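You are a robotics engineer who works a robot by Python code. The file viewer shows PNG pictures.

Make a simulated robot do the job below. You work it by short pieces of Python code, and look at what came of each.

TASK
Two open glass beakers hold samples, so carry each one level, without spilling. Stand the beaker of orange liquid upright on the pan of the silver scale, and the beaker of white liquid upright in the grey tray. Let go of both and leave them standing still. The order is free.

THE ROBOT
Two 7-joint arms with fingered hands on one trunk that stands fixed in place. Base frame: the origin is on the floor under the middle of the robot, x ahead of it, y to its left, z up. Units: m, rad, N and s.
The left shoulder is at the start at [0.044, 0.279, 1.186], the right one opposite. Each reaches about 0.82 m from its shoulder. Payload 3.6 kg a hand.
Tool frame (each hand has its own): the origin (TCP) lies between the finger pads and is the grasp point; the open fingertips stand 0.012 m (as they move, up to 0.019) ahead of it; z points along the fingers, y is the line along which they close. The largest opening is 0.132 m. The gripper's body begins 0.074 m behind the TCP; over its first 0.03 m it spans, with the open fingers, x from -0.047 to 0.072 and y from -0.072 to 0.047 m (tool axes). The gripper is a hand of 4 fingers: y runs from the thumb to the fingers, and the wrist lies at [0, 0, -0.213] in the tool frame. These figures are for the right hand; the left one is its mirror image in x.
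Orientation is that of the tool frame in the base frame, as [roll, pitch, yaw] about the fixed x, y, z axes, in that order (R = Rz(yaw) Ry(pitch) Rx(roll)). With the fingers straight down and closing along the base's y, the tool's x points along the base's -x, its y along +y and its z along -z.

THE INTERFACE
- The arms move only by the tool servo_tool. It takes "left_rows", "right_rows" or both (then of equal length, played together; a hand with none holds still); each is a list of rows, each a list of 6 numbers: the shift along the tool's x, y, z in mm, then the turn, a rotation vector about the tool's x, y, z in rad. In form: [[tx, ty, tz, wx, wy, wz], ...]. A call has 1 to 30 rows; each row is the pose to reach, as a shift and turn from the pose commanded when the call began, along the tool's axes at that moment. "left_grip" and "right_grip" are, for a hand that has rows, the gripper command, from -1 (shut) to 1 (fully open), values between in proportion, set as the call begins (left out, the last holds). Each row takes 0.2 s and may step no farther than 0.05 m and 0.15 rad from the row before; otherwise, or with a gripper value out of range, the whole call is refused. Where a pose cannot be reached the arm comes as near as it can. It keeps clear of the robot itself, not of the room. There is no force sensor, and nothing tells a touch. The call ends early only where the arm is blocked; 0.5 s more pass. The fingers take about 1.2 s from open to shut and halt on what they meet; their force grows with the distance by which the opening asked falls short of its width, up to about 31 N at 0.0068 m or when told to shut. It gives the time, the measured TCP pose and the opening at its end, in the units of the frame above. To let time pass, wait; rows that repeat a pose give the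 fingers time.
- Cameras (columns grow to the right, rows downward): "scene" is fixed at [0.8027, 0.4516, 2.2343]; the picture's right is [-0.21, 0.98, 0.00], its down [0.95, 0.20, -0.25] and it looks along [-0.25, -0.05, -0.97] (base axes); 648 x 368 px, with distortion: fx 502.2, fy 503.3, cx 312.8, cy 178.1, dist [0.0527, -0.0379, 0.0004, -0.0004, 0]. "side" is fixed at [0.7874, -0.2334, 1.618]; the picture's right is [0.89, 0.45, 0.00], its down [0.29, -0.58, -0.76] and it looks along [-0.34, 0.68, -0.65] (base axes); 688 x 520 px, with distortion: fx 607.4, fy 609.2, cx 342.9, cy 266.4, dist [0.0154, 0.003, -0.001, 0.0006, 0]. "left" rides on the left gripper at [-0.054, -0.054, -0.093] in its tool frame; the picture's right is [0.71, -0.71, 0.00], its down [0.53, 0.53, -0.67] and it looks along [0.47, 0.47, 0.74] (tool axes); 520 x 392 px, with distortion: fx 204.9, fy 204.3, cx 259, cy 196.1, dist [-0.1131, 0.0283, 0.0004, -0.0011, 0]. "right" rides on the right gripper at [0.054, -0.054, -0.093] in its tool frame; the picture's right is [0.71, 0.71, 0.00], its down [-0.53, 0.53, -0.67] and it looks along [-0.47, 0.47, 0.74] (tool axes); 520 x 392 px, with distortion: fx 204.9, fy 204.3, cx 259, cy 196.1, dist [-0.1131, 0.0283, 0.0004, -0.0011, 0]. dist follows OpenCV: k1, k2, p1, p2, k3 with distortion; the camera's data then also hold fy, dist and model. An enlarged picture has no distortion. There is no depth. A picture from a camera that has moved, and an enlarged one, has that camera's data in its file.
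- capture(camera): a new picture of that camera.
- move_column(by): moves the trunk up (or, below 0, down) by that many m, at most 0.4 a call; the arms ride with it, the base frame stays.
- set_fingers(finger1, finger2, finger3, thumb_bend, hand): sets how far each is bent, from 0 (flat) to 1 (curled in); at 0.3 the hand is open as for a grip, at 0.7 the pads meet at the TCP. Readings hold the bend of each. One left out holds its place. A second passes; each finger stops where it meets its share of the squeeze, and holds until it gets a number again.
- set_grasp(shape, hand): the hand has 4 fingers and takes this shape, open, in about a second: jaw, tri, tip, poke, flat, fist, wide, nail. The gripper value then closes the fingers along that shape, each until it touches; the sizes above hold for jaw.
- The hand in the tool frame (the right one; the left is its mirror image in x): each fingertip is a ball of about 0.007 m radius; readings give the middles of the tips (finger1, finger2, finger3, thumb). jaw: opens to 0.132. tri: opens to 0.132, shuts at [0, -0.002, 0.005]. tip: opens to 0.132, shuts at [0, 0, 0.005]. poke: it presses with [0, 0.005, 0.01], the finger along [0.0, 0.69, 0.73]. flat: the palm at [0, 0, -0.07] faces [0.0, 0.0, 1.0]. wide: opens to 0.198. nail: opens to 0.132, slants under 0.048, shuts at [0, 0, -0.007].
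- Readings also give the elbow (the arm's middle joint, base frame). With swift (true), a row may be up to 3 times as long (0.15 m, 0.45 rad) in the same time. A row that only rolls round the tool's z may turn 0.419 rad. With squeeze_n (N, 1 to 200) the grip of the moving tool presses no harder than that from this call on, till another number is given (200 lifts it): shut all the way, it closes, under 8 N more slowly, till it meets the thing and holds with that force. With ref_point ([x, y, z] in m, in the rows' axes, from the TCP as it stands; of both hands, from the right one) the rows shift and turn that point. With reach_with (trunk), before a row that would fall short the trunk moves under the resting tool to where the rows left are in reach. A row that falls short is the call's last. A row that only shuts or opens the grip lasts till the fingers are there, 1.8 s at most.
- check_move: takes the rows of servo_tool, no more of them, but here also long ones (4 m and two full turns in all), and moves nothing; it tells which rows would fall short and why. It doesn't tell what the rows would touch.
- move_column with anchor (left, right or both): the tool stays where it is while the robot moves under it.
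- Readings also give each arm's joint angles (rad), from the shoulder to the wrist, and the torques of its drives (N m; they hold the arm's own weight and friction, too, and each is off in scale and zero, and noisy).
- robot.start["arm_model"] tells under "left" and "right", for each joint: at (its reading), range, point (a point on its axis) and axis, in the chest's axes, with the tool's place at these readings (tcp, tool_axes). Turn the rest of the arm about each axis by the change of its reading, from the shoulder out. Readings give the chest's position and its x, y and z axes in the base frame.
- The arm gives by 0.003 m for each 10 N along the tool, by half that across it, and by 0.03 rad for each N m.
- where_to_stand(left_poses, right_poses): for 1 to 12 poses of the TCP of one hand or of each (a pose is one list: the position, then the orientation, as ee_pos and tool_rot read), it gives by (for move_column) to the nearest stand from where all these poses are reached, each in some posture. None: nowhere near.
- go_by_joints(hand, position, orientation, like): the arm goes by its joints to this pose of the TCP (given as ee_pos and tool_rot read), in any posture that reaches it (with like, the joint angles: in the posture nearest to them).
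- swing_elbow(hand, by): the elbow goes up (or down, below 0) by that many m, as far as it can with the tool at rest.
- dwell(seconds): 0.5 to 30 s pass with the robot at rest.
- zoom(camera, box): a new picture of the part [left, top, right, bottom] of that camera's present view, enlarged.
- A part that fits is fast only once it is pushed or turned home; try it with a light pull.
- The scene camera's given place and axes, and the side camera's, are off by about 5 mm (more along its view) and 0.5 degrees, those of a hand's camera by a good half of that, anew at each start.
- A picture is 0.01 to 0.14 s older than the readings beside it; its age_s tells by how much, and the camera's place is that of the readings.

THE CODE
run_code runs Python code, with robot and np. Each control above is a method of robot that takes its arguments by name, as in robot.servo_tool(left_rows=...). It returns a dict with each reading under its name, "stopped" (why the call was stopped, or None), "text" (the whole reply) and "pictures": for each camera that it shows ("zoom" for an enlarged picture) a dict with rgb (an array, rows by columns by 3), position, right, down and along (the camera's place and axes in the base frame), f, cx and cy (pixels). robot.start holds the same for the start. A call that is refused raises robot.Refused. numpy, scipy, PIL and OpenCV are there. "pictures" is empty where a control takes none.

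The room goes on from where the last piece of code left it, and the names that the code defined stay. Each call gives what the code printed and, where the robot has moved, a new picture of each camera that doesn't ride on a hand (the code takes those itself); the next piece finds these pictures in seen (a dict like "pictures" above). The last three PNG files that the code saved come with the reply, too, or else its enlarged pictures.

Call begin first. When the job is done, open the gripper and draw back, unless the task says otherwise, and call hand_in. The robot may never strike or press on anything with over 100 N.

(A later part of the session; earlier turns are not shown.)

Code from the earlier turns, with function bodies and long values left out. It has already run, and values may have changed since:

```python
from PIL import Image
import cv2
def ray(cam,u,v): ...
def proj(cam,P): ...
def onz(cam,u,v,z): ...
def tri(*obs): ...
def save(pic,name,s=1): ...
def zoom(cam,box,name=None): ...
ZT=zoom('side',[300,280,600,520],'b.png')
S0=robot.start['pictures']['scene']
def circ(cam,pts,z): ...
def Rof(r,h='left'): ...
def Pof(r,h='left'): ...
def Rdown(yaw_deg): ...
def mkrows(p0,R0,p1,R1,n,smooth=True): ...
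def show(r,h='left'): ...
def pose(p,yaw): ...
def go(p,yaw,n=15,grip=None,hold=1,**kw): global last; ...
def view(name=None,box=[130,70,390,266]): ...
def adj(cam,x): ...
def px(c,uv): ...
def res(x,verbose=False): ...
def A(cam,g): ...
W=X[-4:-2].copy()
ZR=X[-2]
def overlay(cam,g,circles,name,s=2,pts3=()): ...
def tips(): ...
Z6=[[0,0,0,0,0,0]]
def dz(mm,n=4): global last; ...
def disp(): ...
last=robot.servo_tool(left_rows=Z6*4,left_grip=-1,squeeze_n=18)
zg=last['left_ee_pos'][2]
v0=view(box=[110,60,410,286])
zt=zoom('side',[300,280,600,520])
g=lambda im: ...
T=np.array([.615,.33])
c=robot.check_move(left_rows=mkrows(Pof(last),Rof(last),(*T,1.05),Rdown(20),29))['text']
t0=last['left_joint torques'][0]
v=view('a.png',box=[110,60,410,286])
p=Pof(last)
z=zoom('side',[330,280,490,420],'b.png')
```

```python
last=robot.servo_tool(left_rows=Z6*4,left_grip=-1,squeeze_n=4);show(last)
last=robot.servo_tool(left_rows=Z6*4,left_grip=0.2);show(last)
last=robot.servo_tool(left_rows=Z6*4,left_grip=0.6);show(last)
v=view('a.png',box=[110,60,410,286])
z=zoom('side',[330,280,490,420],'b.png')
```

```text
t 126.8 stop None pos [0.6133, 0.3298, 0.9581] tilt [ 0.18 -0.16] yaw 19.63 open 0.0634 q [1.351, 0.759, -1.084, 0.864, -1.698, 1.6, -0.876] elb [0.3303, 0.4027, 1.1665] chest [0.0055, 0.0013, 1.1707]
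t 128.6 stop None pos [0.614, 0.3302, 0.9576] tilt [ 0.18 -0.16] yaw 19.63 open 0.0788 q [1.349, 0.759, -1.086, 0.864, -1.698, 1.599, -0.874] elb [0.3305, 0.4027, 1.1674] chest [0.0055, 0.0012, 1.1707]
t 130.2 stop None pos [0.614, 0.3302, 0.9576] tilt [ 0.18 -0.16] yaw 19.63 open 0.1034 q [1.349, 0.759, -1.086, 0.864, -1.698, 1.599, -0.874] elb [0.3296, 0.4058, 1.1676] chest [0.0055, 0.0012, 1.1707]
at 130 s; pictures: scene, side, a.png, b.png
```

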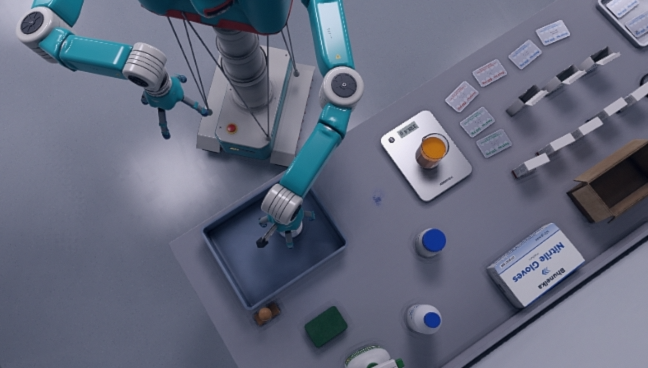

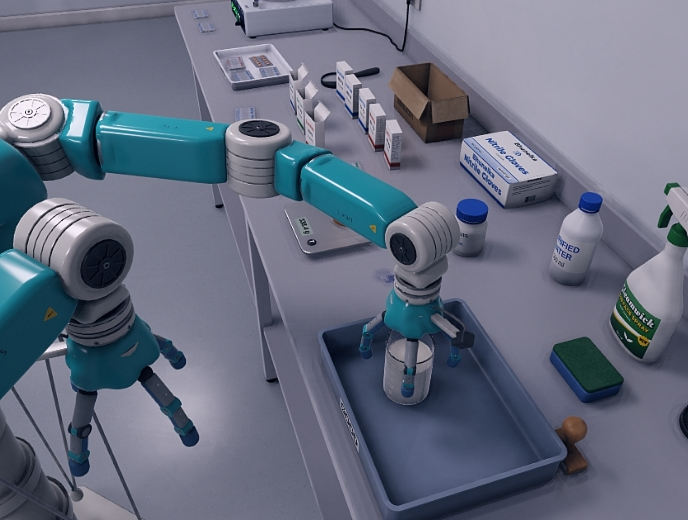

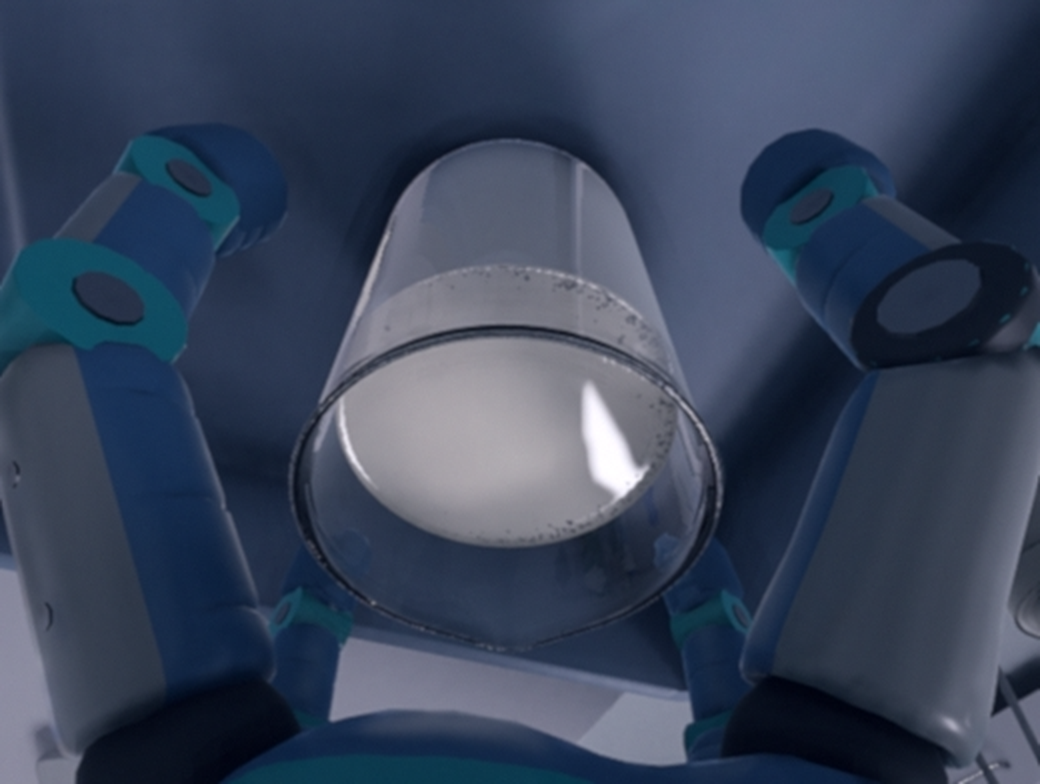

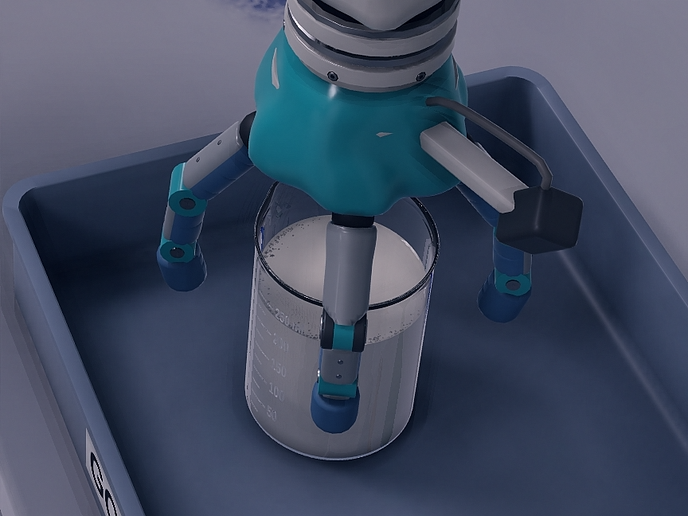

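```python
p=Pof(last)
go((p[0],p[1],1.07),20,14)
go((.42,.41,1.14),0,16,grip=1)
last=robot.dwell(seconds=3)
z=zoom('side',[270,150,530,430],'a.png')
z=zoom('scene',[190,90,490,320],'b.png')
s=robot.capture(camera='scene')['pictures']['scene']
d=np.dstack([g(S0['rgb']),g(s['rgb']),g(s['rgb'])])
Image.fromarray(d).resize((1296,736),Image.LANCZOS).save('c.png')
```

```text
t 133.3 stop None pos [0.615, 0.3286, 1.069] tilt [-0.28 -0.07] yaw 19.86 open 0.1034 q [1.548, 0.766, -1.073, 0.757, -1.656, 1.785, -0.916] elb [0.336, 0.3846, 1.2248] chest [0.0056, 0.0013, 1.1707]
t 137.5 stop None pos [0.4193, 0.4096, 1.1412] tilt [-0.    0.21] yaw 0.21 open 0.1318 q [1.436, 1.511, -0.983, 1.752, -1.281, 1.852, -0.935] elb [0.1795, 0.5485, 1.2684] chest [0.0053, 0.0013, 1.1712]
at 141 s; pictures: scene, side, a.png, b.png, c.png
```

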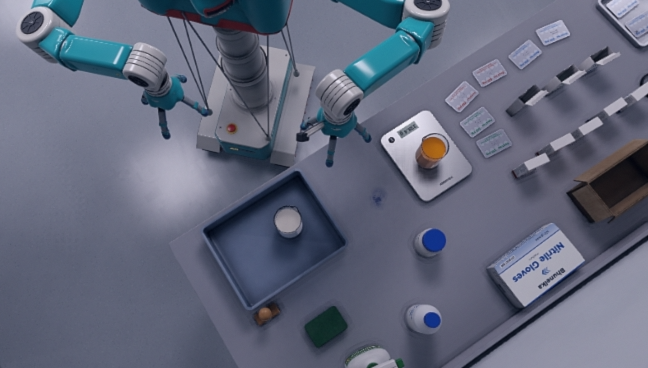

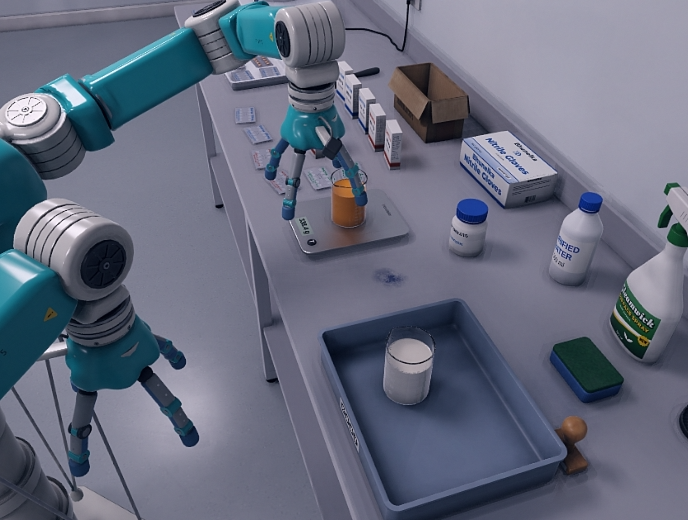

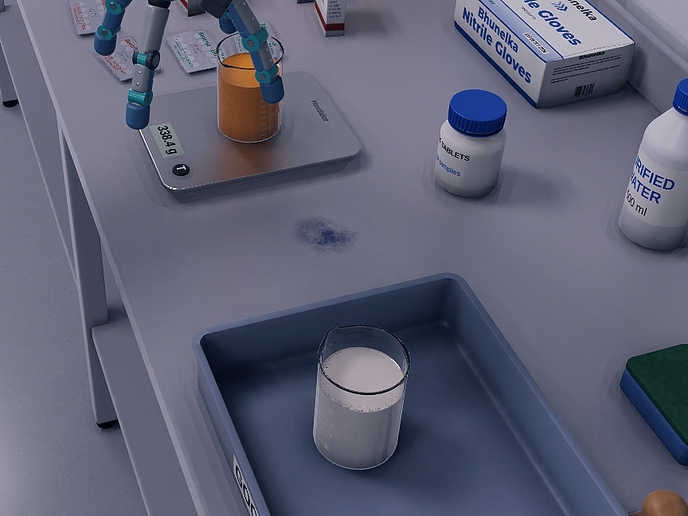

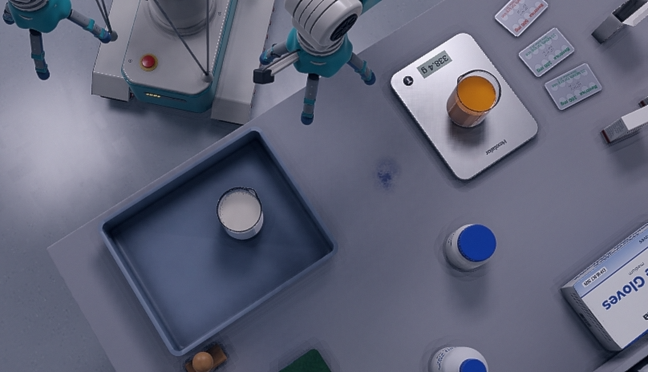

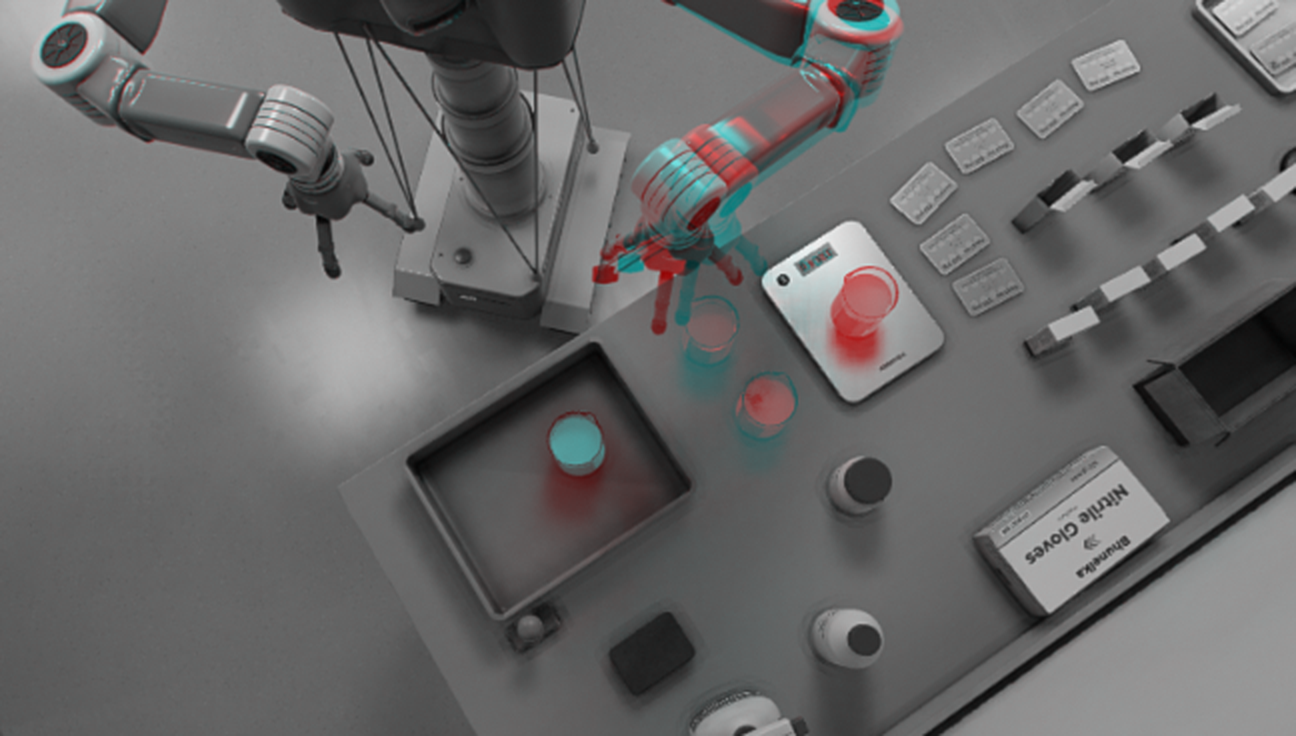

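Request:
hand_in()

```text
Handed in.
```

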